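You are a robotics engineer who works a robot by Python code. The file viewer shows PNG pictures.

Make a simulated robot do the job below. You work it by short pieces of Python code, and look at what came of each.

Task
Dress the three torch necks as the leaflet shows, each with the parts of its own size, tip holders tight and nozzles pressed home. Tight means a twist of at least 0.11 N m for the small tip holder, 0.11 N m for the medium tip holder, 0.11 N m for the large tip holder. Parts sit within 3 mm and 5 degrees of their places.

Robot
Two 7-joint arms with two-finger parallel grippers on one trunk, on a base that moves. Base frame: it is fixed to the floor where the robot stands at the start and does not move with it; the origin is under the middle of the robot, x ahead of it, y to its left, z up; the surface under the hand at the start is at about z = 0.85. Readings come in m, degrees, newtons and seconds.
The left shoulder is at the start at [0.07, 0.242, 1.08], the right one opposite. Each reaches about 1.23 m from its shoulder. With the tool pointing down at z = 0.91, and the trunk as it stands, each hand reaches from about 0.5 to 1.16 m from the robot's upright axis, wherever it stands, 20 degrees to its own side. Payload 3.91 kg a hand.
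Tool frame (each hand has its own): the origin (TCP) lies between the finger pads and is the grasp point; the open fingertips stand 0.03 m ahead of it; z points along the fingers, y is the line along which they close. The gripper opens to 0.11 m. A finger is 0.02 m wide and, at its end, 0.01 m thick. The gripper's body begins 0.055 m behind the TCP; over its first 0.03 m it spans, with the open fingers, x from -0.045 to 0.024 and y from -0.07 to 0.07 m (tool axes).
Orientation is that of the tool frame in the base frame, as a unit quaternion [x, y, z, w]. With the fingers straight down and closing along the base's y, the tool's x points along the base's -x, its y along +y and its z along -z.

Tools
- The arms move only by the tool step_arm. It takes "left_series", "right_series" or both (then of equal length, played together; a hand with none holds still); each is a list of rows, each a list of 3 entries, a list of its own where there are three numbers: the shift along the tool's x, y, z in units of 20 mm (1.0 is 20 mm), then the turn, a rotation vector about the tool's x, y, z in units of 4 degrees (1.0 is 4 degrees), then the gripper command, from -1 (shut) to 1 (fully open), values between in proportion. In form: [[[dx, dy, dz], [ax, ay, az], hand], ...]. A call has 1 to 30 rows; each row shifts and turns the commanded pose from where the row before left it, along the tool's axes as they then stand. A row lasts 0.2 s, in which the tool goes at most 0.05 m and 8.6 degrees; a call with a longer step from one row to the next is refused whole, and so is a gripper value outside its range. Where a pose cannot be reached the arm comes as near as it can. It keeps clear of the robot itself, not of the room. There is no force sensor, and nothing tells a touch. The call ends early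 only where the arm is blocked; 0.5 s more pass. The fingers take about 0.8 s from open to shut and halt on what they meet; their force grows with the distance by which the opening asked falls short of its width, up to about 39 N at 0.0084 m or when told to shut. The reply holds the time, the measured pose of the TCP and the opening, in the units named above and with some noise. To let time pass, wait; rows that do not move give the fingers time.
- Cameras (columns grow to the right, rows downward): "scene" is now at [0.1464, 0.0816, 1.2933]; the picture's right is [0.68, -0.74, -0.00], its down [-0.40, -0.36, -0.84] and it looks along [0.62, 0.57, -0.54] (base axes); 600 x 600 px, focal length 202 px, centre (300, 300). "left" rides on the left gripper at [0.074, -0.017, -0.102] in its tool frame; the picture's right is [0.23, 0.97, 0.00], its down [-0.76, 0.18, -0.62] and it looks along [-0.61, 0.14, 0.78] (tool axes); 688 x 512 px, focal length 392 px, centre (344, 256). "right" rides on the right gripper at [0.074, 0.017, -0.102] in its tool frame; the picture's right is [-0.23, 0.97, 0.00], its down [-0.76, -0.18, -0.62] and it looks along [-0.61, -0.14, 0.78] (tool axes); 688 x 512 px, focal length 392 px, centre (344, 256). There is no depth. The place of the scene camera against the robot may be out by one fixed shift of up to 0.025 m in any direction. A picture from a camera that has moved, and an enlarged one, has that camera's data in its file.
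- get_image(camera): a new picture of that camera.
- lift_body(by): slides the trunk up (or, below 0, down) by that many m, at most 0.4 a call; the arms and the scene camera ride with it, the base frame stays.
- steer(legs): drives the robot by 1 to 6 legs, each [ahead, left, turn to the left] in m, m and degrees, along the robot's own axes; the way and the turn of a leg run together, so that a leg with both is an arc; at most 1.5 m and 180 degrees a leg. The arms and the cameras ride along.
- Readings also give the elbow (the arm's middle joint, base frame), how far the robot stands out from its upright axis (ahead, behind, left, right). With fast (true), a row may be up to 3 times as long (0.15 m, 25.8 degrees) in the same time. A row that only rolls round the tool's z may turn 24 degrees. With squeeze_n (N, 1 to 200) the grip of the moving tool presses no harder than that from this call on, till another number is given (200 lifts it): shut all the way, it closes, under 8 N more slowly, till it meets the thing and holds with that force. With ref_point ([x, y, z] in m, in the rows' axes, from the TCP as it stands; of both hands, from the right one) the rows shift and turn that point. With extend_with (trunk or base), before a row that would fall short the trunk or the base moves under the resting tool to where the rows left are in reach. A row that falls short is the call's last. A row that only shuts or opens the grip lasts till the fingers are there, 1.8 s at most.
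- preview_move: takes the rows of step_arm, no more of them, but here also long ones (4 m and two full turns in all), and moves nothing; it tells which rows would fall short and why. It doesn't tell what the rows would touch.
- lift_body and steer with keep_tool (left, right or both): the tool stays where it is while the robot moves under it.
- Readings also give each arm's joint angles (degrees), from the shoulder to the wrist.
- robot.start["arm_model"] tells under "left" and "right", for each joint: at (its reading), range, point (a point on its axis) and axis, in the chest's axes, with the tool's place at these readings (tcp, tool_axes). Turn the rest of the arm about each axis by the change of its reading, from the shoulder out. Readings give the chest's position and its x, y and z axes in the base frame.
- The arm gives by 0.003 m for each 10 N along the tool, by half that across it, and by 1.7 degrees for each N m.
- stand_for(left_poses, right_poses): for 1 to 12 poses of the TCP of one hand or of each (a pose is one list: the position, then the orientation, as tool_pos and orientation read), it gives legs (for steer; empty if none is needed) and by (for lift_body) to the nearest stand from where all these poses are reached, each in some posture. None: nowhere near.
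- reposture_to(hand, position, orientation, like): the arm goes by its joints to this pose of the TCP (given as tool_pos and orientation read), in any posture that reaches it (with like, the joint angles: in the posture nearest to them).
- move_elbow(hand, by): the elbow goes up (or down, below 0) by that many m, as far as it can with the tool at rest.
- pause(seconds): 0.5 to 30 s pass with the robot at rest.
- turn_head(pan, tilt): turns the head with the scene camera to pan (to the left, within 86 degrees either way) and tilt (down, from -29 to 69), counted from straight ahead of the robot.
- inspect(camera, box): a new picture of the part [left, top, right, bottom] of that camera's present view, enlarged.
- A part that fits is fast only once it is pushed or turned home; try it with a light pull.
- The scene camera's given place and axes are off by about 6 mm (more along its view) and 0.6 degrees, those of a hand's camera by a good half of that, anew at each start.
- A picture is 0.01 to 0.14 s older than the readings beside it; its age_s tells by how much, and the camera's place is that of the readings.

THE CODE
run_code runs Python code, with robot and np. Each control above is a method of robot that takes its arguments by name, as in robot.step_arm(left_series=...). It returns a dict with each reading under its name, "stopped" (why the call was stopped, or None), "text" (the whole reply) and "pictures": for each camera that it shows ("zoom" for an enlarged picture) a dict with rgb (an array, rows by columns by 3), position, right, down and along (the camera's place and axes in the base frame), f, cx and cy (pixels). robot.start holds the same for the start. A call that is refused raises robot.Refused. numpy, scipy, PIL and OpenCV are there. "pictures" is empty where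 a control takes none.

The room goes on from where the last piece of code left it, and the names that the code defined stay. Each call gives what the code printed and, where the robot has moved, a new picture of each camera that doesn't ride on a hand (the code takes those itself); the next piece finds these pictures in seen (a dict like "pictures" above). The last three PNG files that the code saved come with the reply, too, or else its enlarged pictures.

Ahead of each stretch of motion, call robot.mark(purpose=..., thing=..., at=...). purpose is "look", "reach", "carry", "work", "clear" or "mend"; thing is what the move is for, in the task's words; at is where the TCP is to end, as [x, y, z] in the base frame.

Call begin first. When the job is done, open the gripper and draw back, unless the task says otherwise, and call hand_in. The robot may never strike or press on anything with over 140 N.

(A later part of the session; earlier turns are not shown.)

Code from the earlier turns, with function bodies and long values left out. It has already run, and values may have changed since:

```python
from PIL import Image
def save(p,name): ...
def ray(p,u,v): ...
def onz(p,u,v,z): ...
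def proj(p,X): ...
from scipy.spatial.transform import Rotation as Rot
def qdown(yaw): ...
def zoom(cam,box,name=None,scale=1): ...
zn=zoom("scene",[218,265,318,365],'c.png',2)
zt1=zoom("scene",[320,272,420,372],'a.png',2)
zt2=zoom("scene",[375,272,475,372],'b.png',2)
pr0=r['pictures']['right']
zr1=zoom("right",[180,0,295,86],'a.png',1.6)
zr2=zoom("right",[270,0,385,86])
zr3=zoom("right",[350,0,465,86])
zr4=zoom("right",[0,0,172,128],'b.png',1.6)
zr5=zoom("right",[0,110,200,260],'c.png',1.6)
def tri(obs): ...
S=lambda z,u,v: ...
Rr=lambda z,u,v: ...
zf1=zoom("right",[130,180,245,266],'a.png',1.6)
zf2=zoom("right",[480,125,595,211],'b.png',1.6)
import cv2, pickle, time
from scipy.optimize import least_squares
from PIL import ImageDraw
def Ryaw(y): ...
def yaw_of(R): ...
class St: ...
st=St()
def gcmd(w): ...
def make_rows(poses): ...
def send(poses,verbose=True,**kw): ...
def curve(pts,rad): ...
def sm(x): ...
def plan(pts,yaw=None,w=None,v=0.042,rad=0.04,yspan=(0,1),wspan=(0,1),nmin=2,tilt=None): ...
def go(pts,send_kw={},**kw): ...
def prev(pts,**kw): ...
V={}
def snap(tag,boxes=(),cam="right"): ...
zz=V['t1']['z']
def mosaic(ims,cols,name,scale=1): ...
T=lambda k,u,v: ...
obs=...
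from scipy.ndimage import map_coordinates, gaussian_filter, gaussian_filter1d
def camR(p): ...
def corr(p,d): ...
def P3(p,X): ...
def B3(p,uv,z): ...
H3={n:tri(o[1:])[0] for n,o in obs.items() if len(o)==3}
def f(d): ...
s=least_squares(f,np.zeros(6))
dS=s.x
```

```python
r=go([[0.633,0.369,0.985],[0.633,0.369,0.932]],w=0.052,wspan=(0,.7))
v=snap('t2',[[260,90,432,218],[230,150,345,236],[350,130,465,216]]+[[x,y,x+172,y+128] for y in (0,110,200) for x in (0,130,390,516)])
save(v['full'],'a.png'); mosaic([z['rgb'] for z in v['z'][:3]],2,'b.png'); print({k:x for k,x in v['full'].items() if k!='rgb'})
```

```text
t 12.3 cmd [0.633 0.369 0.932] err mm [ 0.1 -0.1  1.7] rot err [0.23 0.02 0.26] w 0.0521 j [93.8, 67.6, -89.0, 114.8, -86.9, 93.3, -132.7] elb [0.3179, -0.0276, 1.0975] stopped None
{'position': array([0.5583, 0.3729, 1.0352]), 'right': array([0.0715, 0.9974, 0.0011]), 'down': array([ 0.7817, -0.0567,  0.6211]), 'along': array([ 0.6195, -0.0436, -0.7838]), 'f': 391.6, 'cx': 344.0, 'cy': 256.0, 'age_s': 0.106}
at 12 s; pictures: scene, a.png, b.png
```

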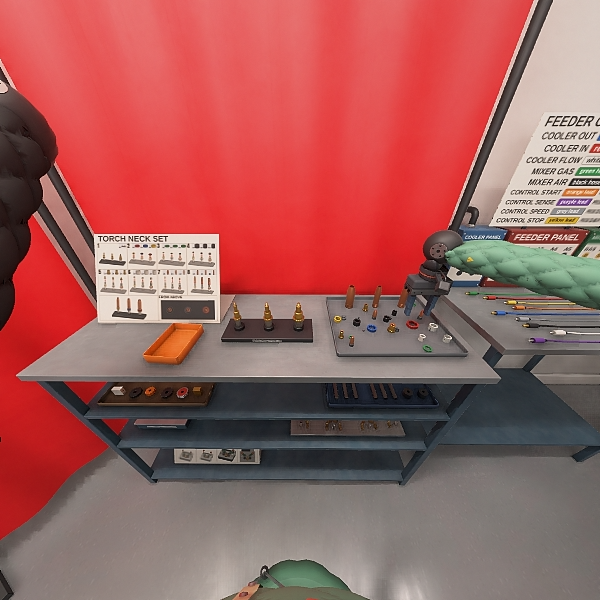

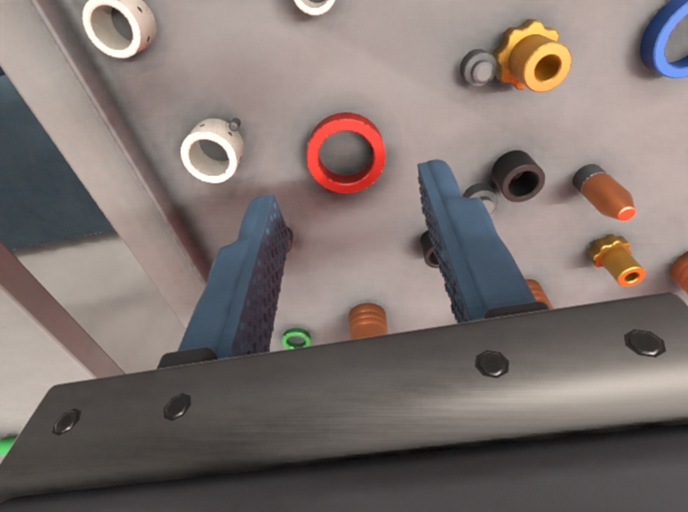

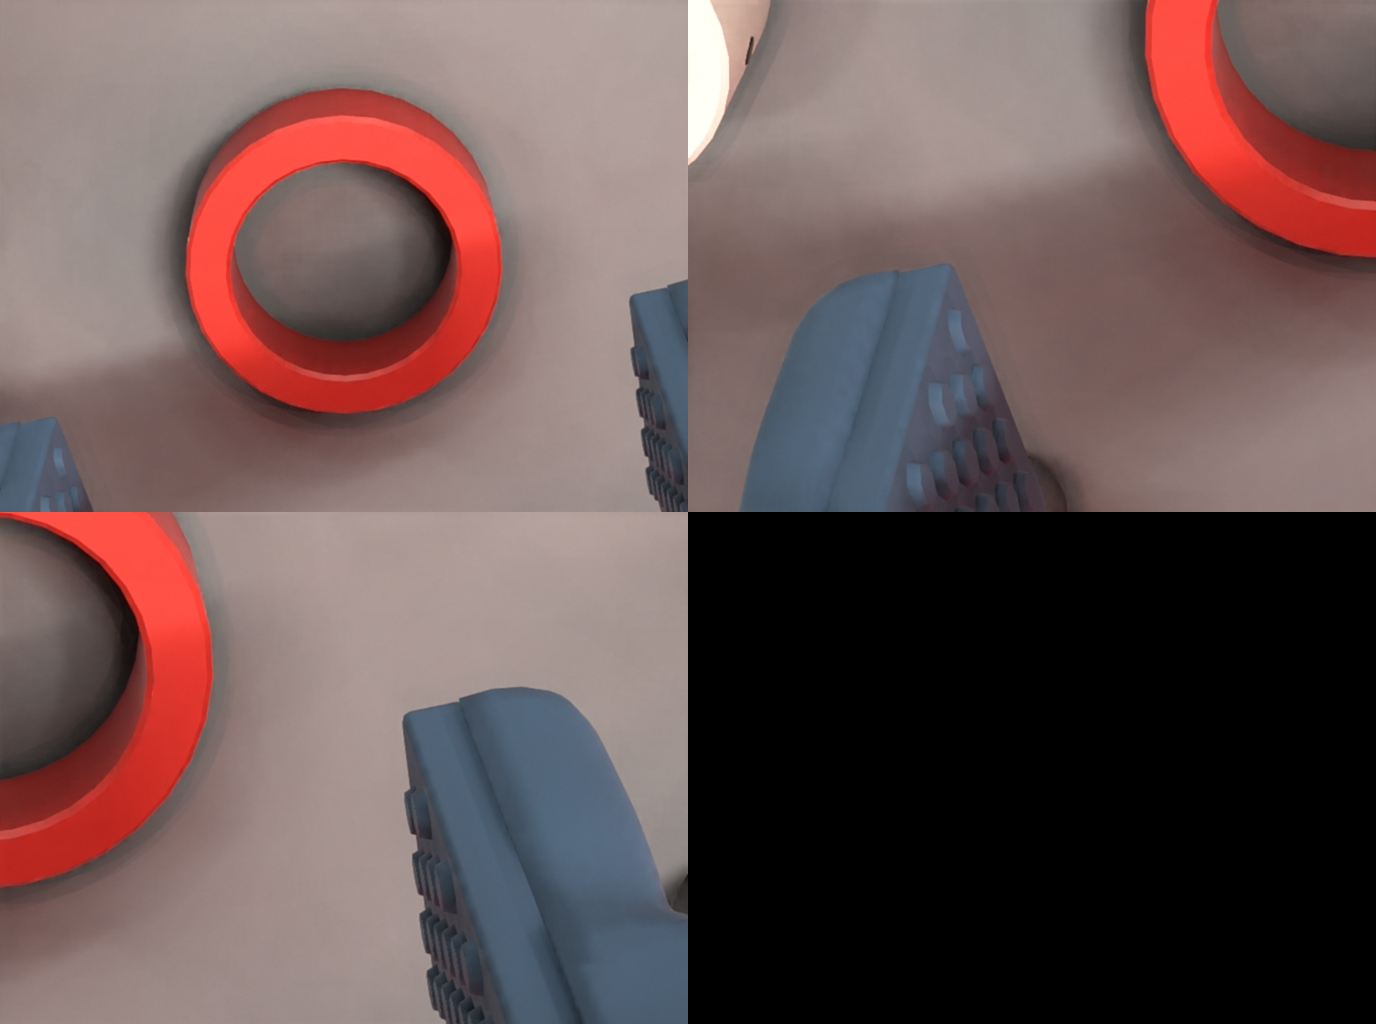

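```python
def prep(p):
    if 'g' not in p: p['g']=gaussian_filter(np.asarray(p['rgb']).astype(np.float32),(0.8,0.8,0))
    return p['g']
def find_edges(p,X,N,win,thr=2.0):
    """X 3D points, N 3D tangents: search along the image normal, win in px"""
    g=prep(p); uv=P3(p,X); t=P3(p,X+N*1e-5)-uv; t/=np.linalg.norm(t,axis=1)[:,None]; n=np.c_[t[:,1],-t[:,0]]
    ss=np.arange(-win-1.5,win+1.51,0.5); Q=uv[:,None,:]+ss[None,:,None]*n[:,None,:]
    H,W=g.shape[:2]; ok=((Q[...,0]>1)&(Q[...,0]<W-2)&(Q[...,1]>1)&(Q[...,1]<H-2)).all(1)
    prof=np.stack([map_coordinates(g[...,c],[Q[...,1]-.5,Q[...,0]-.5],order=1,mode='nearest') for c in range(3)],-1)
    gr=np.linalg.norm(gaussian_filter1d(prof,1.2,axis=1,order=1,mode='nearest'),axis=-1)*2
    sc=gr*np.exp(-.5*(ss/(win*.9))**2); sc[:,:3]=0; sc[:,-3:]=0
    loc=np.zeros_like(sc,bool); loc[:,1:-1]=(gr[:,1:-1]>=gr[:,:-2])&(gr[:,1:-1]>=gr[:,2:]); sc=sc*loc
    k=np.clip(sc.argmax(1),1,len(ss)-2); i=np.arange(len(k)); a,b,c=gr[i,k-1],gr[i,k],gr[i,k+1]
    off=np.clip(0.5*(a-c)/np.minimum(a-2*b+c,-1e-6),-1,1); sfound=ss[k]+off*.5
    ok&=(b>thr)&(sc[i,k]>0)
    return uv+sfound[:,None]*n,n,ok,b
def circ(c,r,z,ang):
    return np.c_[c[0]+r*np.cos(ang),c[1]+r*np.sin(ang),np.full(len(ang),z)],np.c_[-np.sin(ang),np.cos(ang),0*ang]
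def pxmm(p,X): return p['f']/((np.array(X)-np.array(p['position']))@np.array(p['along']))/1000
def fit_top(p,c,z,radii,wins=(1.2,.7,.4,.25),free_r=True):
    x=np.r_[c[:2],radii]; ang=np.linspace(0,2*np.pi,120,endpoint=False); k=pxmm(p,[c[0],c[1],z])
    for w in wins:
        E=[]
        for j in range(len(radii)):
            e,n,ok,b=find_edges(p,*circ(x[:2],x[2+j],z,ang),max(2,w*k)); E.append(e[ok])
        B=[B3(p,e,z)[:,:2] for e in E]
        fn=lambda y: np.r_[np.concatenate([np.linalg.norm(B[j]-y[:2],axis=1)-y[2+j] for j in range(len(radii))])*1000,(y[2:]-radii)*(30 if free_r else 1e5)]
        s=least_squares(fn,x,loss='soft_l1',f_scale=.08,x_scale=1e-3); x=s.x
    return x,E,np.median(np.abs(s.fun)),sum(len(e) for e in E)
def overlay(p,curves=(),pts=(),center=None,half=None,out=340):
    im=Image.fromarray(np.asarray(p['rgb']).astype(np.uint8))
    if center is None: x0,y0,sc=0,0,out/im.width; im=im.resize((out,int(im.height*sc)),Image.BICUBIC)
    else:
        x0,y0=int(center[0]-half),int(center[1]-half); L=int(2*half); im=im.crop((x0,y0,x0+L,y0+L)).resize((out,out),Image.BICUBIC); sc=out/L
    d=ImageDraw.Draw(im)
    for X in curves:
        uv=(P3(p,X)-[x0,y0])*sc
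        for u,v_ in uv: d.point((u,v_),fill=(0,255,255)); d.point((u+1,v_),fill=(0,255,255))
    for e in pts:
        for u,v_ in (np.atleast_2d(e)-[x0,y0])*sc: d.point((u,v_),fill=(255,0,255))
    return im
def best_view(views,X,rad):
    best=None
    for p in views:
        u,v_=P3(p,X)[0]; m=min(u,688-u,v_,512-v_)/pxmm(p,X)/1000-rad
        sc=min(m,0.001)*1e6+p['f']*.1+m
        if best is None or sc>best[0]: best=(sc,m,p)
    return best[2] if best[1]>-0.003 else None
V['t0']=dict(full=pr0,z=[zr1,zr2,zr3,zr4,zr5])
RAD=dict(ringS=[.0122,.009],ringM=[.015,.011],ringL=[.018,.013],greenS=[.0083,.006],greenM=[.010,.007],greenL=[.0123,.0085],
 blackS=[.0083,.006],blackM=[.010,.007],blackL=[.0123,.0085],diffS=[.0083,.006],diffM=[.010,.0075],diffL=[.0123,.0092],
 holdS=[.0053,.0029],holdM=[.0065,.0035],holdL=[.008,.0043],nozS=[.006],nozL=[.0085],nozM=[.007],tipL=[.003],tipM=[.0025],pegA=[.006],pegC=[.0033],pegD=[.004],pegE=[.0037],pegB=[.002],pegF=[.0017])
vis=dict(t0='ringS ringM greenS blackL blackM holdS holdM nozL nozS tipL tipM pegA pegB pegC'.split(),
 t1='ringM ringL greenS greenL greenM blackL blackM blackS holdS holdM holdL diffS diffM diffL tipL pegA pegB pegC pegD pegE'.split(),
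 t2='ringL diffL diffM holdL holdM blackM tipL pegE greenM'.split())
FT={}
for tag in vis:
    ims=[]
    for n in vis[tag]:
        X=H3[n]; p=best_view(V[tag]['z'],X,RAD[n][0])
        if p is None: print('no',tag,n); continue
        x,E,med,cnt=fit_top(p,X,X[2],np.array(RAD[n]),wins=(2,1.4,1,.7,.4,.3) if tag=='t2' else (1.2,.8,.5,.4))
        c=np.r_[x[:2],X[2]]; FT[tag,n]=(p,P3(p,c)[0],x[2:]/np.linalg.norm(c-p['position']),med)
        print(tag,n,c,(x[2:]*2000).round(2),round(med,3),cnt)
        ims.append(overlay(p,[circ(x,r_,X[2],np.linspace(0,6.283,70))[0] for r_ in x[2:]],[],P3(p,c)[0],pxmm(p,c)*RAD[n][0]*1500,out=260))
    mosaic(ims,5,{'t0':'a','t1':'b','t2':'c'}[tag]+'.png')
```

```text
t0 ringS [0.6246 0.6154 0.868 ] [23.94 17.32] 0.036 240
t0 ringM [0.5933 0.505  0.8673] [29.59 21.42] 0.031 228
t0 greenS [0.5428 0.5728 0.8618] [15.77 10.96] 0.037 239
t0 blackL [0.613  0.5523 0.875 ] [23.97 16.08] 0.048 236
t0 blackM [0.6477 0.4498 0.8758] [19.56 13.07] 0.099 215
t0 holdS [0.5404 0.6049 0.883 ] [10.86  5.84] 0.063 240
t0 holdM [0.7023 0.5126 0.8838] [13.57  6.85] 0.126 240
t0 nozL [0.7196 0.5711 0.9455] [17.] 0.031 120
t0 nozS [0.7335 0.4738 0.9464] [12.74] 0.13 80
t0 tipL [0.6558 0.4883 0.8932] [7.22] 0.081 120
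t0 tipM [0.5113 0.5757 0.8923] [5.26] 0.06 120
t0 pegA [0.6399 0.5949 0.8683] [11.75] 0.111 120
t0 pegB [0.6478 0.5417 0.8633] [4.18] 0.098 120
t0 pegC [0.5836 0.5319 0.8633] [6.59] 0.106 120
t1 ringM [0.5929 0.5057 0.8673] [29.18 21.53] 0.047 234
t1 ringL [0.6312 0.3698 0.8708] [35.87 25.76] 0.035 240
t1 greenS [0.5422 0.5732 0.8618] [15.39 11.15] 0.064 240
t1 greenL [0.5277 0.358  0.8647] [23.61 16.12] 0.048 240
no t1 greenM
t1 blackL [0.6122 0.5523 0.875 ] [23.51 16.19] 0.13 237
t1 blackM [0.6472 0.4499 0.8758] [19.39 13.63] 0.09 233
t1 blackS [0.6873 0.4148 0.8763] [15.59 10.8 ] 0.029 234
t1 holdS [0.5401 0.6053 0.883 ] [10.05  6.58] 0.019 240
t1 holdM [0.7012 0.5134 0.8838] [13.51  6.73] 0.037 240
t1 holdL [0.5957 0.4441 0.8841] [16.37  9.01] 0.074 237
t1 diffS [0.5666 0.3625 0.8758] [15.79 11.59] 0.016 240
t1 diffM [0.5733 0.2891 0.8767] [19.52 14.17] 0.017 240
t1 diffL [0.6246 0.3097 0.8764] [23.96 17.25] 0.021 240
t1 tipL [0.6552 0.4889 0.8932] [7.08] 0.034 120
t1 pegA [0.6388 0.5949 0.8683] [11.74] 0.065 115
t1 pegB [0.6469 0.5418 0.8633] [4.38] 0.076 120
t1 pegC [0.5831 0.532  0.8633] [6.5] 0.045 120
t1 pegD [0.6628 0.4359 0.8698] [9.37] 0.066 116
t1 pegE [0.5991 0.4261 0.8695] [7.39] 0.077 118
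t2 ringL [0.6328 0.3686 0.8708] [35.26 25.3 ] 0.023 240
t2 diffL [0.6254 0.3096 0.8764] [24.63 17.96] 0.119 149
t2 diffM [0.5754 0.2882 0.8767] [16.59 16.59] 0.096 128
t2 holdL [0.5978 0.4432 0.8841] [15.56  9.56] 0.012 240
t2 holdM [0.7008 0.5122 0.8838] [10.04 10.04] 0.102 160
t2 blackM [0.6481 0.4497 0.8758] [21.15 15.97] 0.1 128
t2 tipL [0.6569 0.4872 0.8932] [6.25] 0.054 117
t2 pegE [0.5994 0.4252 0.8695] [9.84] 0.123 103
no t2 greenM
at 12 s; pictures: a.png, b.png, c.png
```

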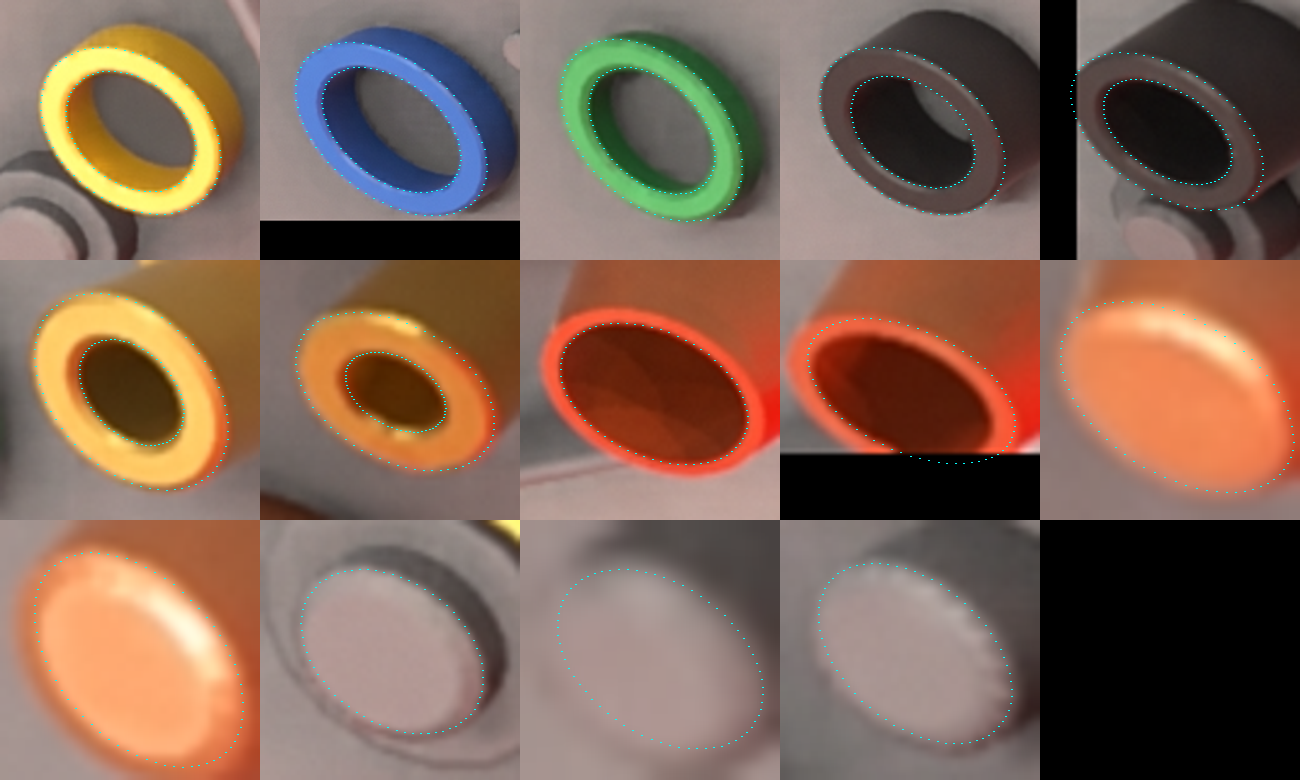

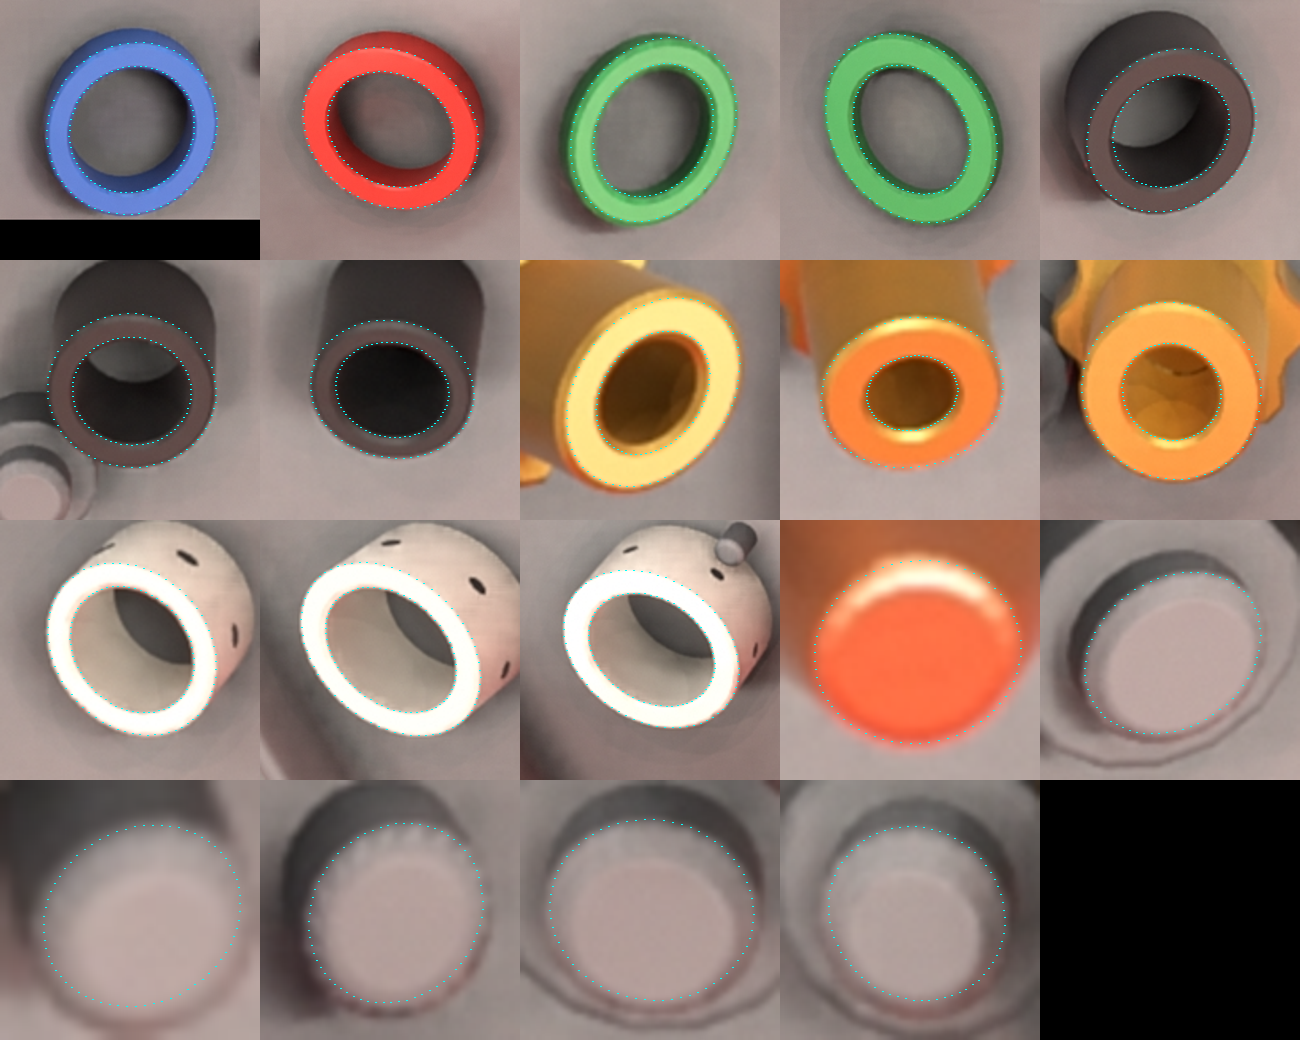

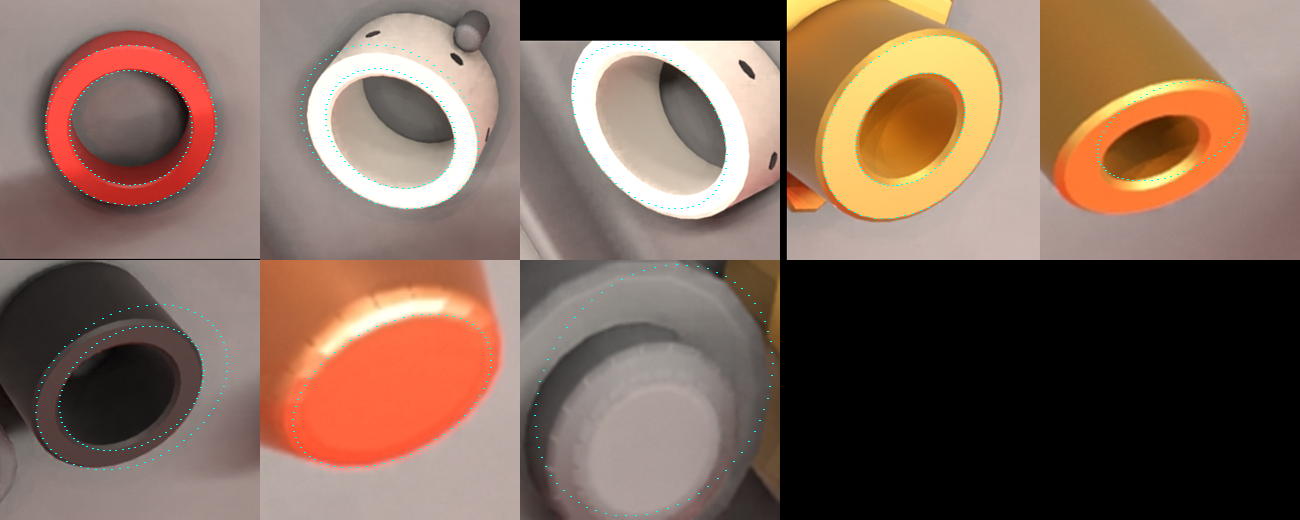

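```python
def gradmag(p):
    if 'gx' not in p:
        g=gaussian_filter(np.asarray(p['rgb']).astype(np.float32),(1.6,1.6,0)); p['gy'],p['gx']=np.gradient(g,axis=(0,1))
    return p['gx'],p['gy']
def score_curve(p,X,N):
    gx,gy=gradmag(p); uv=P3(p,X); t=P3(p,X+N*1e-5)-uv; t/=np.linalg.norm(t,axis=1)[:,None]
    H,W=gx.shape[:2]; u=uv[:,0].astype(int); v_=uv[:,1].astype(int); ok=(u>=0)&(u<W)&(v_>=0)&(v_<H); u=np.clip(u,0,W-1); v_=np.clip(v_,0,H-1)
    return (np.sqrt(np.linalg.norm(gx[v_,u]*t[:,1:2]-gy[v_,u]*t[:,0:1],axis=1))*ok).mean()
def coarse(p,c,z,radii,span=0.005,step=0.0003):
    ang=np.linspace(0,2*np.pi,48,endpoint=False); base=[circ([0,0],r_,z,ang) for r_ in radii]
    X=np.vstack([b[0] for b in base]); N=np.vstack([b[1] for b in base]); best=(-1,None)
    for dx in np.arange(-span,span+1e-9,step):
        for dy in np.arange(-span,span+1e-9,step):
            sc=score_curve(p,X+[c[0]+dx,c[1]+dy,0],N)
            if sc>best[0]: best=(sc,np.array([c[0]+dx,c[1]+dy]))
    return best[1]
RAD.update(ringS=[.01185,.0087],ringM=[.0147,.0107],ringL=[.0178,.0128],greenS=[.0078,.0055],greenM=[.0097,.0067],greenL=[.0118,.008],
 blackS=[.0078,.0054],blackM=[.0097,.0067],blackL=[.0118,.008],diffS=[.0079,.0058],diffM=[.0097,.0071],diffL=[.0119,.0086],holdS=[.0052,.0031],holdM=[.0066,.0036],holdL=[.008,.0046],tipL=[.0034],pegE=[.0037])
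ims=[]
for n in vis['t2'][:-1]:
    X=H3[n]; p=best_view(V['t2']['z'],X,RAD[n][0]); c=coarse(p,X,X[2],RAD[n])
    x,E,med,cnt=fit_top(p,c,X[2],np.array(RAD[n]),wins=(.6,.4,.3)); c=np.r_[x[:2],X[2]]
    FT['t2',n]=(p,P3(p,c)[0],x[2:]/np.linalg.norm(c-p['position']),med); print(n,c,(x[2:]*2000).round(2),round(med,3),cnt)
    ims.append(overlay(p,[circ(x,r_,X[2],np.linspace(0,6.283,70))[0] for r_ in x[2:]],[],P3(p,c)[0],pxmm(p,c)*RAD[n][0]*1500,out=260))
mosaic(ims,4,'a.png')
# bundle adjustment
def BA(tags,keys,dH0=np.zeros(6),tprior=1e-5):
    names=sorted({n for t,n in keys}); ni={n:i for i,n in enumerate(names)}; ti={t:i for i,t in enumerate(tags)}
    x0=np.r_[dH0,np.zeros(6*len(tags)),np.concatenate([H3[n] for n in names])]
    def fn(x):
        dH=x[:6]; dv=x[6:6+6*len(tags)].reshape(-1,6); X=x[6+6*len(tags):].reshape(-1,3); out=[(dH[:3]-dH0[:3])/tprior,dH[3:]/0.006,(dv[:,:3]/0.0003).ravel(),(dv[:,3:]/0.0008).ravel()]
        for t,n in keys:
            p,uv,_,_=FT[t,n]; q=corr(p,dH+dv[ti[t]]); out.append((P3(q,X[ni[n]])[0]-uv)/pxmm(p,X[ni[n]])/0.15)
        for g in ('ring','green','black','diff','hold'):
            zs=np.array([X[ni[n]][2] for n in names if n.startswith(g) and sum(k[1]==n for k in keys)>1])
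            if len(zs)>1: out.append((zs-zs.mean())/0.0002)
        out.append(np.array([(X[ni[n]][2]-H3[n][2])/0.02 for n in names]))
        return np.concatenate(out)
    s=least_squares(fn,x0,loss='soft_l1',f_scale=1.5,x_scale=1e-3); x=s.x
    return x[:6],x[6:6+6*len(tags)].reshape(-1,6),{n:x[6+6*len(tags):].reshape(-1,3)[ni[n]] for n in names},s
keys=[k for k in FT if k[1] not in('nozS','tipM','nozL')]
dH,dv,XX,s=BA(['t0','t1','t2'],keys); print(dH[:3]*1000,np.degrees(dH[3:]),s.cost); print(dv[:,:3]*1000,np.degrees(dv[:,3:]))
for n in XX: print(n,XX[n],[(t,(FT[t,m][2]*np.linalg.norm(XX[n]-FT[t,m][0]['position'])*2000).round(2)) for t,m in keys if m==n])
```

```text
ringL [0.6328 0.3686 0.8708] [35.26 25.3 ] 0.023 240
diffL [0.6259 0.3098 0.8764] [23.58 17.12] 0.013 240
diffM [0.5753 0.2896 0.8767] [19.2  14.03] 0.012 218
holdL [0.5975 0.4429 0.8841] [16.18  8.88] 0.055 236
holdM [0.7024 0.5114 0.8838] [13.49  6.52] 0.049 240
blackM [0.6487 0.4481 0.8758] [19.12 12.97] 0.018 235
tipL [0.6565 0.4871 0.8932] [6.94] 0.03 120
pegE [0.6012 0.4248 0.8695] [7.52] 0.076 118
[-0.  0. -0.] [-0.1115  0.2351  0.0658] 9.67554130046327
[[ 0.1219 -0.046  -0.0552]
 [-0.2151  0.2972  0.5321]
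 [ 0.0773 -0.2203 -0.3936]] [[ 0.0205  0.0391 -0.0329]
 [-0.0615 -0.0504  0.0814]
 [ 0.0259  0.0106 -0.0229]]
blackL [0.6148 0.5539 0.8731] [('t0', array([24.02, 16.11])), ('t1', array([23.71, 16.32]))]
blackM [0.6502 0.4506 0.873 ] [('t0', array([19.62, 13.11])), ('t1', array([19.59, 13.77])), ('t2', array([19.5 , 13.23]))]
blackS [0.689  0.4158 0.8763] [('t1', array([15.62, 10.82]))]
diffL [0.6273 0.3093 0.8732] [('t1', array([24.19, 17.41])), ('t2', array([24.02, 17.44]))]
diffM [0.5757 0.2886 0.8732] [('t1', array([19.71, 14.31])), ('t2', array([19.59, 14.31]))]
diffS [0.5681 0.3637 0.8758] [('t1', array([15.79, 11.59]))]
greenL [0.5293 0.3593 0.8647] [('t1', array([23.6 , 16.11]))]
greenS [0.5443 0.5748 0.8605] [('t0', array([15.77, 10.96])), ('t1', array([15.48, 11.21]))]
holdL [0.5979 0.4449 0.8821] [('t1', array([16.49,  9.07])), ('t2', array([16.43,  9.02]))]
holdM [0.7043 0.5146 0.8822] [('t0', array([13.59,  6.86])), ('t1', array([13.62,  6.78])), ('t2', array([13.7 ,  6.62]))]
holdS [0.5419 0.6069 0.882 ] [('t0', array([10.86,  5.84])), ('t1', array([10.1 ,  6.61]))]
pegA [0.6416 0.5968 0.8668] [('t0', array([11.77])), ('t1', array([11.83]))]
pegB [0.6498 0.5434 0.8614] [('t0', array([4.19])), ('t1', array([4.42]))]
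pegC [0.5854 0.5335 0.8612] [('t0', array([6.6])), ('t1', array([6.55]))]
pegD [0.6645 0.4369 0.8698] [('t1', array([9.39]))]
pegE [0.6019 0.4267 0.8663] [('t1', array([7.47])), ('t2', array([7.67]))]
ringL [0.635  0.3693 0.8658] [('t1', array([36.43, 26.17])), ('t2', array([36.32, 26.07]))]
ringM [0.5951 0.5069 0.8657] [('t0', array([29.6 , 21.43])), ('t1', array([29.37, 21.67]))]
ringS [0.6257 0.6181 0.868 ] [('t0', array([23.9 , 17.29]))]
tipL [0.6579 0.49   0.8914] [('t0', array([7.23])), ('t1', array([7.14])), ('t2', array([7.06]))]
at 12 s; pictures: a.png
```

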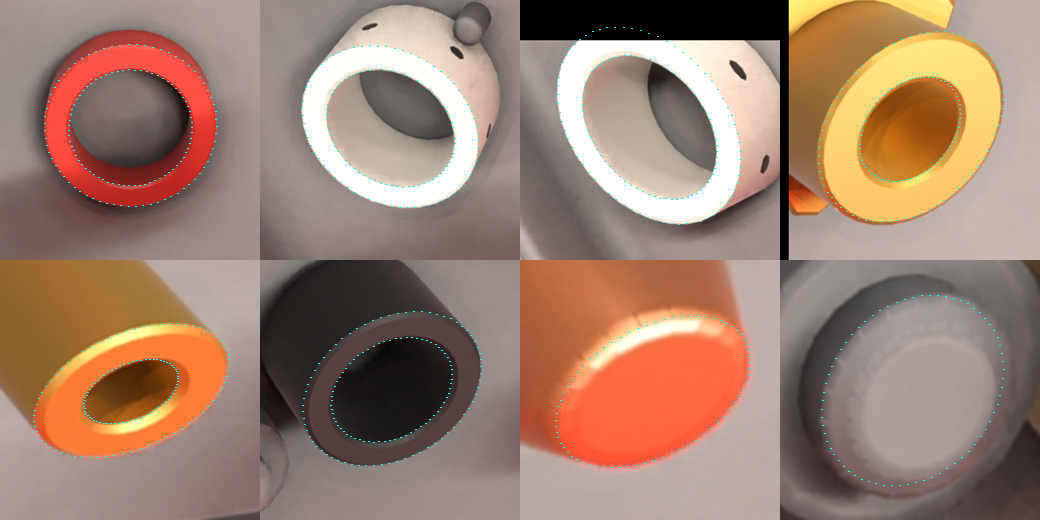

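```python
TC=[]
def add_tc(p,r):
    Rt=Rot.from_quat(r['right_orientation']).as_matrix(); TC.append((Rt.T@(np.array(p['position'])-np.array(r['right_tool_pos'])),Rt.T@camR(p)))
add_tc(pr0,dict(right_orientation=[-0.078,0.997,-0.001,-0.001],right_tool_pos=[0.5461,0.8632,1.2094]))
for t in('t1','t2'): add_tc(V[t]['full'],V[t]['r'])
for a,b in TC: print(a*1000,b.T.ravel())
def upd_tc():
    global tct,Rct
    tct=np.mean([a for a,b in TC],0); Rct=Rot.from_matrix([b for a,b in TC]).mean().as_matrix()
upd_tc()
def intool(p,d=None):
    q=dict(p); q['position']=tct; q['right'],q['down'],q['along']=Rct.T; return corr(q,dH if d is None else d)
def shifted(q,dy): q=dict(q); q['position']=q['position']-np.array([0,dy,0]); return q
z2=V['t2']['z']
for n,(za,ua,va,zb,ub,vb,sg) in dict(seamN=(zf1,606,291,z2[1],208,270,-1),seamP=(zf2,304,176,z2[2],459,185,1),cornN=(zf1,688,276,z2[1],262,262,-1),cornP=(zf2,204,199,z2[2],402,201,1)).items():
    X,res=tri([(shifted(intool(za),sg*0.05505),ua/1.6,va/1.6),(shifted(intool(zb),sg*0.02605),ub,vb)]); print(n,X*1000,res*1000)
def ony(p,u,v,y):
    o,d=ray(p,u,v); return o+d*(y-o[1])/d[1]
mosaic([overlay(z2[1],center=(240,290),half=70,out=560),overlay(z2[2],center=(440,210),half=70,out=560),overlay(zf1,center=(410,200),half=70,out=560),overlay(zf2,center=(160,140),half=70,out=560)],2,'a.png')
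p=corr(z2[0],dH+dv[2]); X=XX['ringL']
for h in (0.008,0.009,0.010):
    print(h,P3(p,X+[-.0182*np.cos(.08),.0182*np.sin(.08),-h]),P3(p,X+[.013*np.cos(.08),-.013*np.sin(.08),-h]))
```

```text
[  73.9465   16.9862 -102.4727] [-0.2286  0.9735 -0.0003 -0.7614 -0.179  -0.623  -0.6066 -0.1421  0.7822]
[  74.5175   16.5706 -102.1707] [-0.225   0.9744 -0.0002 -0.7629 -0.1763 -0.622  -0.6061 -0.1398  0.783 ]
[  73.2046   16.1347 -101.4596] [-0.2277  0.9737  0.0029 -0.7632 -0.1766 -0.6215 -0.6047 -0.1437  0.7834]
seamN [ 8.684  -2.5429 26.7847] [0.029 0.029]
seamP [ 8.6007  5.8723 26.9577] [0.0476 0.0476]
cornN [ 8.4826  0.9373 26.8583] [0.0288 0.0288]
cornP [ 8.2744  2.4863 27.2754] [0.033 0.033]
0.008 [[345.0414  90.8843]] [[341.5117 343.896 ]]
0.009 [[344.9579  87.9051]] [[341.4505 340.2012]]
0.01 [[344.8751  84.9523]] [[341.3898 336.5358]]
at 12 s; pictures: a.png
```

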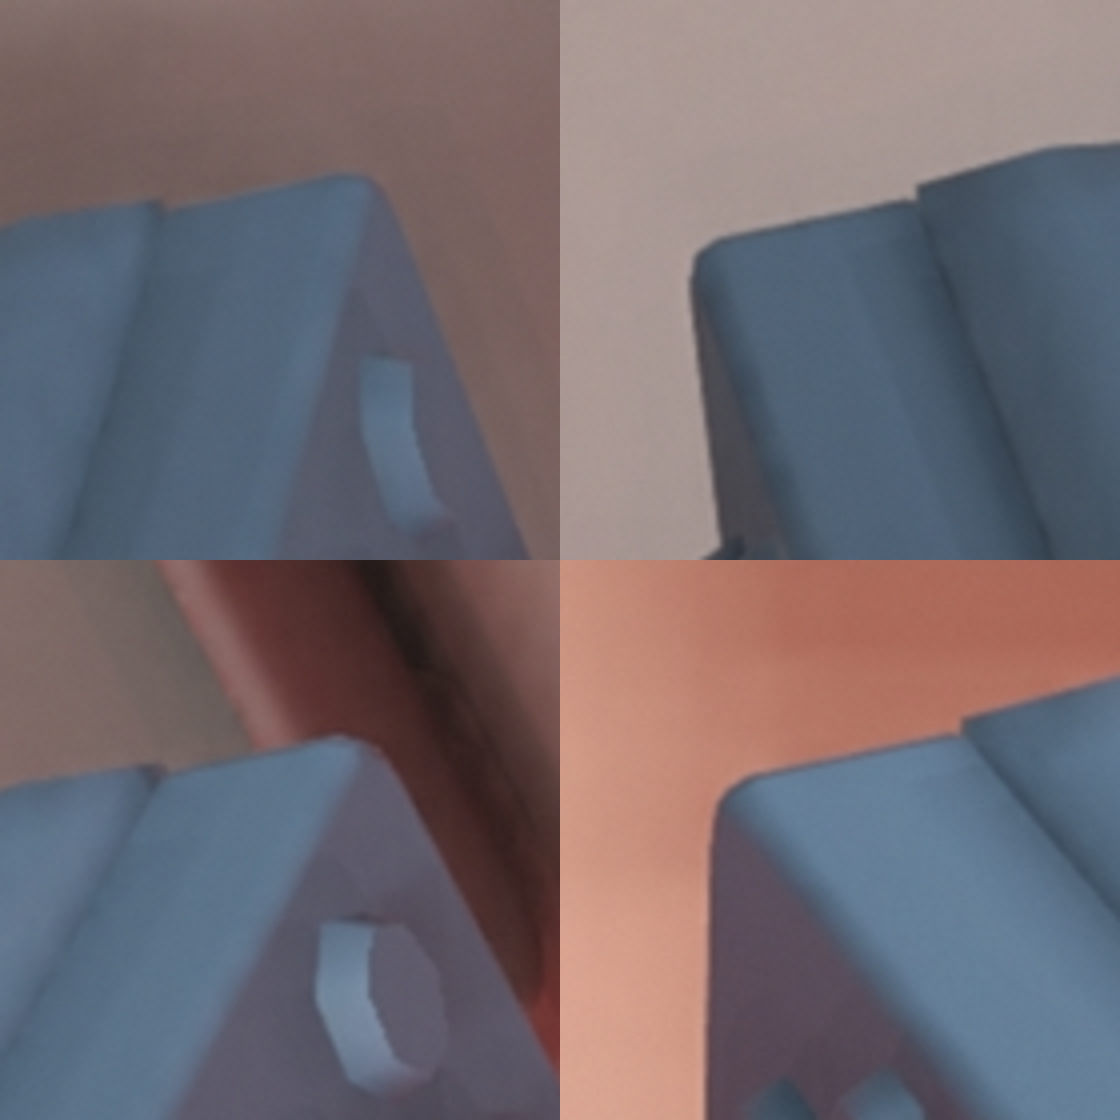

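```python
print(ony(intool(zf1),886/1.6,645/1.6,0.0009-0.05505)*1000, ony(intool(zf2),195/1.6,672/1.6,0.0025+0.05505)*1000)
off=np.array([0.0015,-0.0017,0.003]); dH0=np.r_[Rct.T@off,dH[3:]]
for n in XX: H3[n]=XX[n]+Ryaw(8.8)@off
dH,dv,XX,s=BA(['t0','t1','t2'],keys,dH0); print(dH[:3]*1000,np.degrees(dH[3:]),s.cost)
FLOOR=0.8536
HT=dict(ring=.009,green=.004,black=.0165,diff=.0165,hold=.0255,tip=.035)
def kind(n): return n[:-1]
POS={}
for n in XX:
    if kind(n) in HT:
        pts=[B3(corr(FT[t,m][0],dH+dv[int(t[1])]),FT[t,m][1],FLOOR+HT[kind(n)])[0] for t,m in keys if m==n]; POS[n]=np.mean(pts,0)
    else: POS[n]=XX[n]
# scene camera against this map
so={n:o[0] for n,o in obs.items() if n!='greenS'}; so.update(ringL=S(zt2,466,622),greenL=S(zt2,647,918),diffS=S(zt2,586,772),diffM=S(zt2,891,783),diffL=S(zt2,720,645),holdL=S(zt1,888,638),blackS=S(zt1,910,471))
so.pop('pegD')
f=lambda d: np.r_[np.concatenate([P3(corr(so[n][0],d),POS[n])[0]-so[n][1:] for n in so])/1.0,d[:3]/0.02,d[3:]/0.008]
s=least_squares(f,dS); dS=s.x; print(dS,np.abs(s.fun).max())
c0=lambda o:(corr(o[0],dH+dv[0]),)+o[1:]; c1=lambda o:(corr(o[0],dH+dv[1]),)+o[1:]; cs=lambda o:(corr(o[0],dS),)+o[1:]
for n,o in dict(neckL=[S(zn,981,454),c0(Rr(zr1,171,776))],neckM=[S(zn,595,452),c0(Rr(zr2,369,518))],neckS=[S(zn,210,449),c0(Rr(zr3,751,238))],
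  tipM=[S(zt1,409,777),c0(Rr(zr4,236,191))],nozL=[S(zt1,398,174),c0(Rr(zr5,576,718))],nozS=[S(zt1,729,175),c0(Rr(zr5,171,798))],pegD=[S(zt1,851,530),c1(T(7,229,832))],
  pegF=[S(zt2,674,696),c1(T(6,907,666))],nozM=[S(zt1,1062,176),c1((V['t1']['full'],260.5,312.5))],greenM=[S(zt2,470,388),c1((V['t1']['full'],232,271.5))]).items():
    X,res=tri([cs(o[0]),o[1]]); POS[n]=X; print(n,X,res)
POS['tipS']=onz(corr(zt2,dS),586/2,466/2,FLOOR+.035)
for n in sorted(POS): print(n,POS[n])
PR=dict(ringS=.012,ringM=.015,ringL=.0183,greenS=.008,greenM=.010,greenL=.012,blackS=.008,blackM=.010,blackL=.012,diffS=.008,diffM=.010,diffL=.012,holdS=.008,holdM=.010,holdL=.012,
  tipS=.0075,tipM=.007,tipL=.007,nozS=.0105,nozM=.0125,nozL=.015,pegA=.010,pegB=.0023,pegC=.0035,pegD=.008,pegE=.007,pegF=.002)
im=Image.new('RGB',(1100,900),'white'); d=ImageDraw.Draw(im)
M=lambda X:((0.68-X[1])*2500,(0.80-X[0])*2500)
for n in PR:
    u,v_=M(POS[n]); r_=PR[n]*2500; d.ellipse([u-r_,v_-r_,u+r_,v_+r_],outline='black'); d.text((u-15,v_+r_),n,fill='red')
tc=[onz(corr(z_,dS),u/2,v_/2,FLOOR+.012) for z_,u,v_ in ((zt1,97,301),(zt2,522,304),(zt2,1135,975),(zt1,232,974))]; print(np.array(tc))
d.polygon([M(x) for x in tc],outline='blue'); im.save('a.png')
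```

```text
[-10.786  -54.15    26.9893] [-11.7629  57.55    27.2808]
[-1.9939 -2.709   1.681 ] [-0.1091  0.2367  0.0648] 9.572527639124987
[ 0.0066  0.0088 -0.0125 -0.0037  0.0048  0.0007] 1.4101200307190993
neckL [0.5496 0.7401 0.9639] [0.0001 0.0001]
neckM [0.5362 0.8343 0.9633] [0. 0.]
neckS [0.5227 0.9287 0.9631] [0.0004 0.0004]
tipM [0.5116 0.5752 0.8881] [0.0002 0.0002]
nozL [0.7196 0.5712 0.941 ] [0.0002 0.0002]
nozS [0.7341 0.473  0.9412] [0. 0.]
pegD [0.6648 0.4346 0.8644] [0.0001 0.0001]
pegF [0.6171 0.3178 0.8579] [0.0001 0.0001]
nozM [0.7496 0.3743 0.9413] [0.0003 0.0003]
greenM [0.7665 0.3246 0.8581] [0.0005 0.0005]
blackL [0.6136 0.552  0.8701]
blackM [0.6489 0.4488 0.8701]
blackS [0.6898 0.4133 0.8701]
diffL [0.6262 0.3074 0.8701]
diffM [0.5745 0.2866 0.8701]
diffS [0.5676 0.3609 0.8701]
greenL [0.5287 0.356  0.8576]
greenM [0.7665 0.3246 0.8581]
greenS [0.543  0.5729 0.8576]
holdL [0.5967 0.443  0.8791]
holdM [0.7032 0.5127 0.8791]
holdS [0.5406 0.605  0.8791]
neckL [0.5496 0.7401 0.9639]
neckM [0.5362 0.8343 0.9633]
neckS [0.5227 0.9287 0.9631]
nozL [0.7196 0.5712 0.941 ]
nozM [0.7496 0.3743 0.9413]
nozS [0.7341 0.473  0.9412]
pegA [0.6404 0.5949 0.8638]
pegB [0.6485 0.5415 0.8584]
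pegC [0.5842 0.5316 0.8582]
pegD [0.6648 0.4346 0.8644]
pegE [0.6006 0.4248 0.8632]
pegF [0.6171 0.3178 0.8579]
ringL [0.6339 0.3674 0.8626]
ringM [0.5939 0.505  0.8626]
ringS [0.6254 0.6148 0.8626]
tipL [0.6565 0.4881 0.8886]
tipM [0.5116 0.5752 0.8881]
tipS [0.6799 0.3288 0.8886]
[[0.755  0.6565 0.8656]
 [0.8108 0.2975 0.8656]
 [0.5194 0.2558 0.8656]
 [0.4632 0.6152 0.8656]]
at 12 s; pictures: a.png
```

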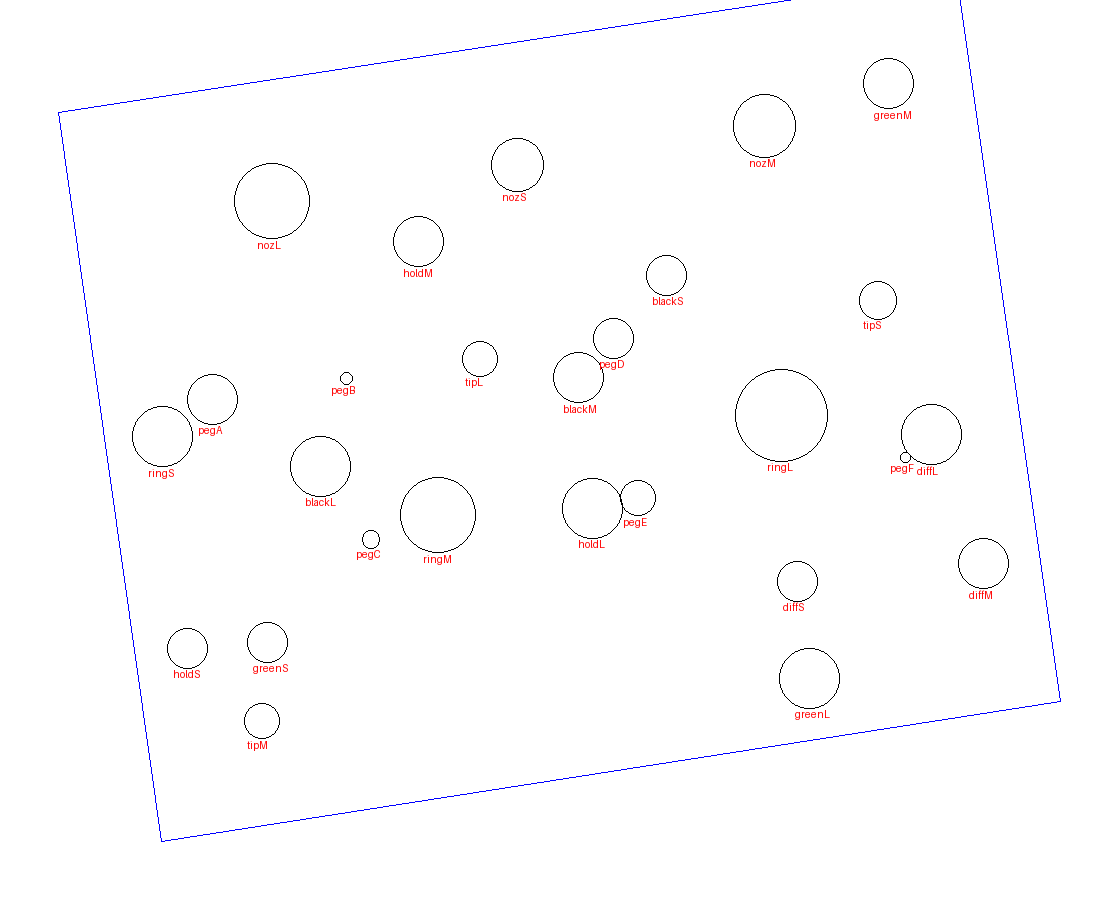

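```python
def cam_tool(p):
    R=camR(p)@Rct.T; return np.array(p['position'])-R@tct,R
def now(p=None):
    p=p or robot.get_image(camera="right")['pictures']['right']
    P,R=cam_tool(p); return P,R
tct=np.array([0.0740,0.0168,-0.1020]); 
P,R=now(V['t2']['full']); print(P,st.last['right_tool_pos'],np.degrees(Rot.from_matrix(R@Ryaw(st.yaw).T).as_rotvec()))
Pt=P-camR(V['t2']['full'])@(-dv[2][:3]); print('adjusted',Pt)
bias=Pt-st.p; print(bias)
tgt=np.r_[POS['ringL'][:2],FLOOR+0.002+0.03]-bias
r=go([tgt],v=0.018)
v=snap('t3',[[260,110,432,238]]); save(v['z'][0],'a.png')
P,R=now(v['full']); print(P,np.degrees(Rot.from_matrix(R@Ryaw(st.yaw).T).as_rotvec()))
p=intool(v['z'][0]); 
def flip(p):
    "camera in an upright tool-fixed frame: x ahead, y left, z up, origin TCP"
    F=np.diag([-1.,1,-1]); q=dict(p)
    for k in('position','right','down','along'): q[k]=F@np.array(p[k])
    return q
p=flip(p); c=coarse(p,[0,0],-0.023,RAD['ringL'],span=.003); x,E,med,cnt=fit_top(p,c,-0.023,np.array([.01816,.01303]),wins=(.6,.4,.25)); print(x*1000,med)
```

```text
[0.6339 0.3681 0.9331] [0.6331, 0.3689, 0.9337] [0.1118 0.0761 0.225 ]
adjusted [0.6335 0.3682 0.9333]
[ 0.0005 -0.0008  0.0013]
t 13.5 cmd [0.6334 0.3682 0.8843] err mm [0.09 0.72 1.85] rot err [0.11 0.01 0.26] w 0.0521 j [89.8, 67.7, -90.1, 115.1, -90.3, 89.5, -132.6] elb [0.3177, -0.0251, 1.0843] stopped None
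[0.632  0.369  0.8854] [0.1622 0.1679 0.2284]
[ 0.4338 -1.5222 18.1926 13.0698] 0.026912821582565465
at 14 s; pictures: scene, a.png
```

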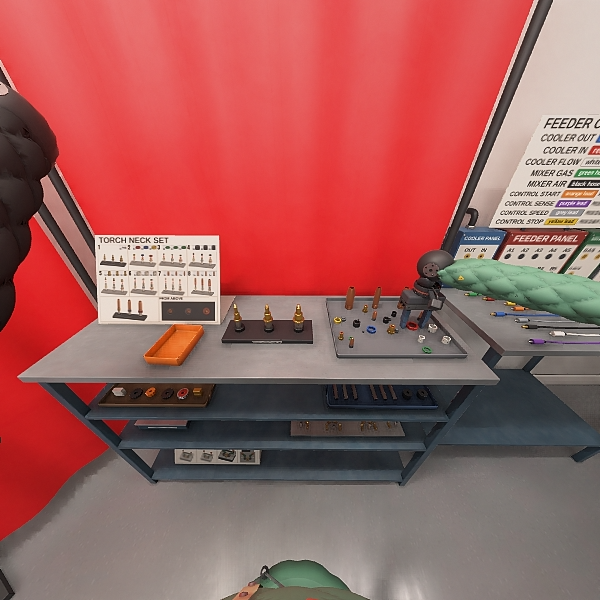

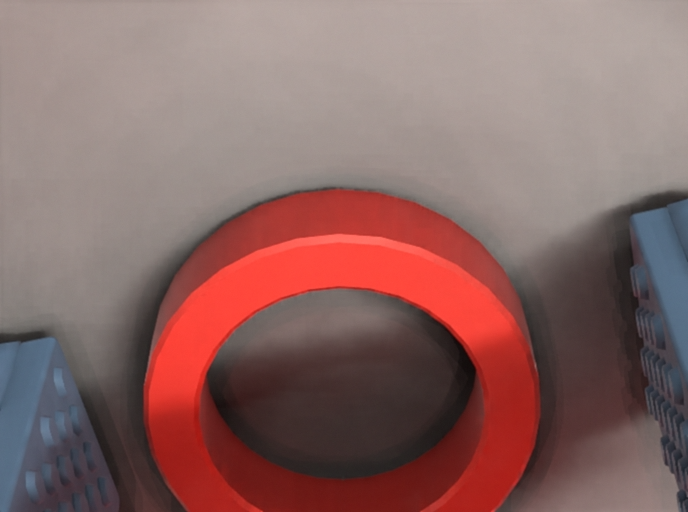

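```python
def grip(w,sq=None):
    kw={} if sq is None else dict(squeeze_n=sq)
    return send([(st.p.copy(),st.R.copy(),w)],**kw)
r=grip(0.0,20)
HB=[260,130,432,258]
def hand_cam(p): return flip(intool(p))
def inhand(n,z,box=HB,radii=None,span=.003,name=None,free=True):
    p=hand_cam(zoom("right",box)); radii=np.array(RAD[n] if radii is None else radii)
    c=coarse(p,[0,0],z,radii,span=span); x,E,med,cnt=fit_top(p,c,z,radii,wins=(.6,.4,.25))
    print('in hand',n,(x*1000).round(2),round(med,3),cnt)
    im=overlay(p,[circ(x,r_,z,np.linspace(0,6.283,90))[0] for r_ in x[2:]],out=688)
    if name: im.save(name)
    return x,p,im
RAD['ringL']=[.01816,.01303]
x,pin,_=inhand('ringL',-0.023,name='a.png')
```

```text
t 15.0 cmd [0.6334 0.3682 0.8843] err mm [-0.11  0.12  1.45] rot err [-0.11 -0.01  0.15] w 0.0356 j [89.8, 67.7, -90.1, 115.2, -90.6, 89.6, -132.5] elb [0.3177, -0.0251, 1.0843] stopped None
in hand ringL [ 1.16  0.16 18.28 13.14] 0.031 237
at 15 s; pictures: scene, a.png
```

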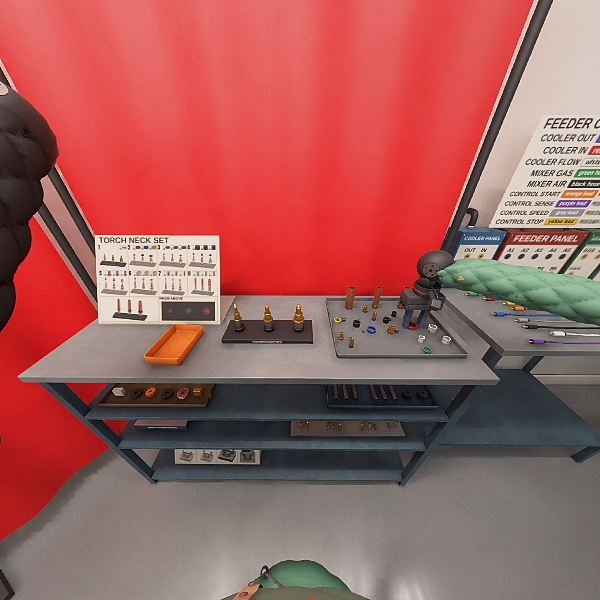

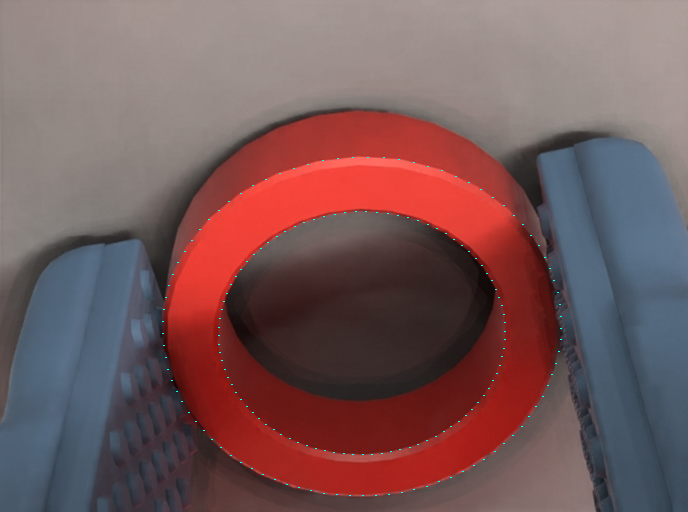

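```python
robot.mark(purpose="carry",thing="large colour ring (red)",at=[0.5496,0.7401,0.945])
r=go([[st.p[0],st.p[1],0.99],[0.5496,0.70,1.04],[0.5496,0.7401,1.04]],rad=0.07)
NB=[[285,40,400,126],[285,100,400,186],[260,60,432,188],[440,20,612,148],[516,0,688,128]]
a=zoom("right",NB[2]); time.sleep(1.0); b=zoom("right",NB[2])
print(a['position'],b['position'],a['age_s'],b['age_s'])
ga=cv2.cvtColor(a['rgb'],cv2.COLOR_RGB2GRAY).astype(np.float32); gb=cv2.cvtColor(b['rgb'],cv2.COLOR_RGB2GRAY).astype(np.float32)
print(cv2.phaseCorrelate(ga[:380],gb[:380]))
v=snap('n1',NB); save(v['full'],'a.png'); mosaic([z['rgb'] for z in v['z'][1:]],2,'b.png')
x,pin,_=inhand('ringL',-0.023,name='c.png')
```

```text
t 19.0 cmd [0.5496 0.7401 1.04  ] err mm [ 0.2 -1.3  2.8] rot err [-0.23 -0.02  0.15] w 0.0356 j [100.0, 31.6, -84.3, 112.5, -78.4, 96.8, -98.1] elb [0.5137, 0.2375, 1.1732] stopped None
[0.4736 0.7441 1.1444] [0.4736 0.7441 1.1444] 0.093 0.093
((0.004181437253805598, 0.020597093945127654), 0.9683917544506214)
in hand ringL [ 1.15  0.17 18.24 13.16] 0.027 238
at 19 s; pictures: scene, a.png, b.png, c.png
```

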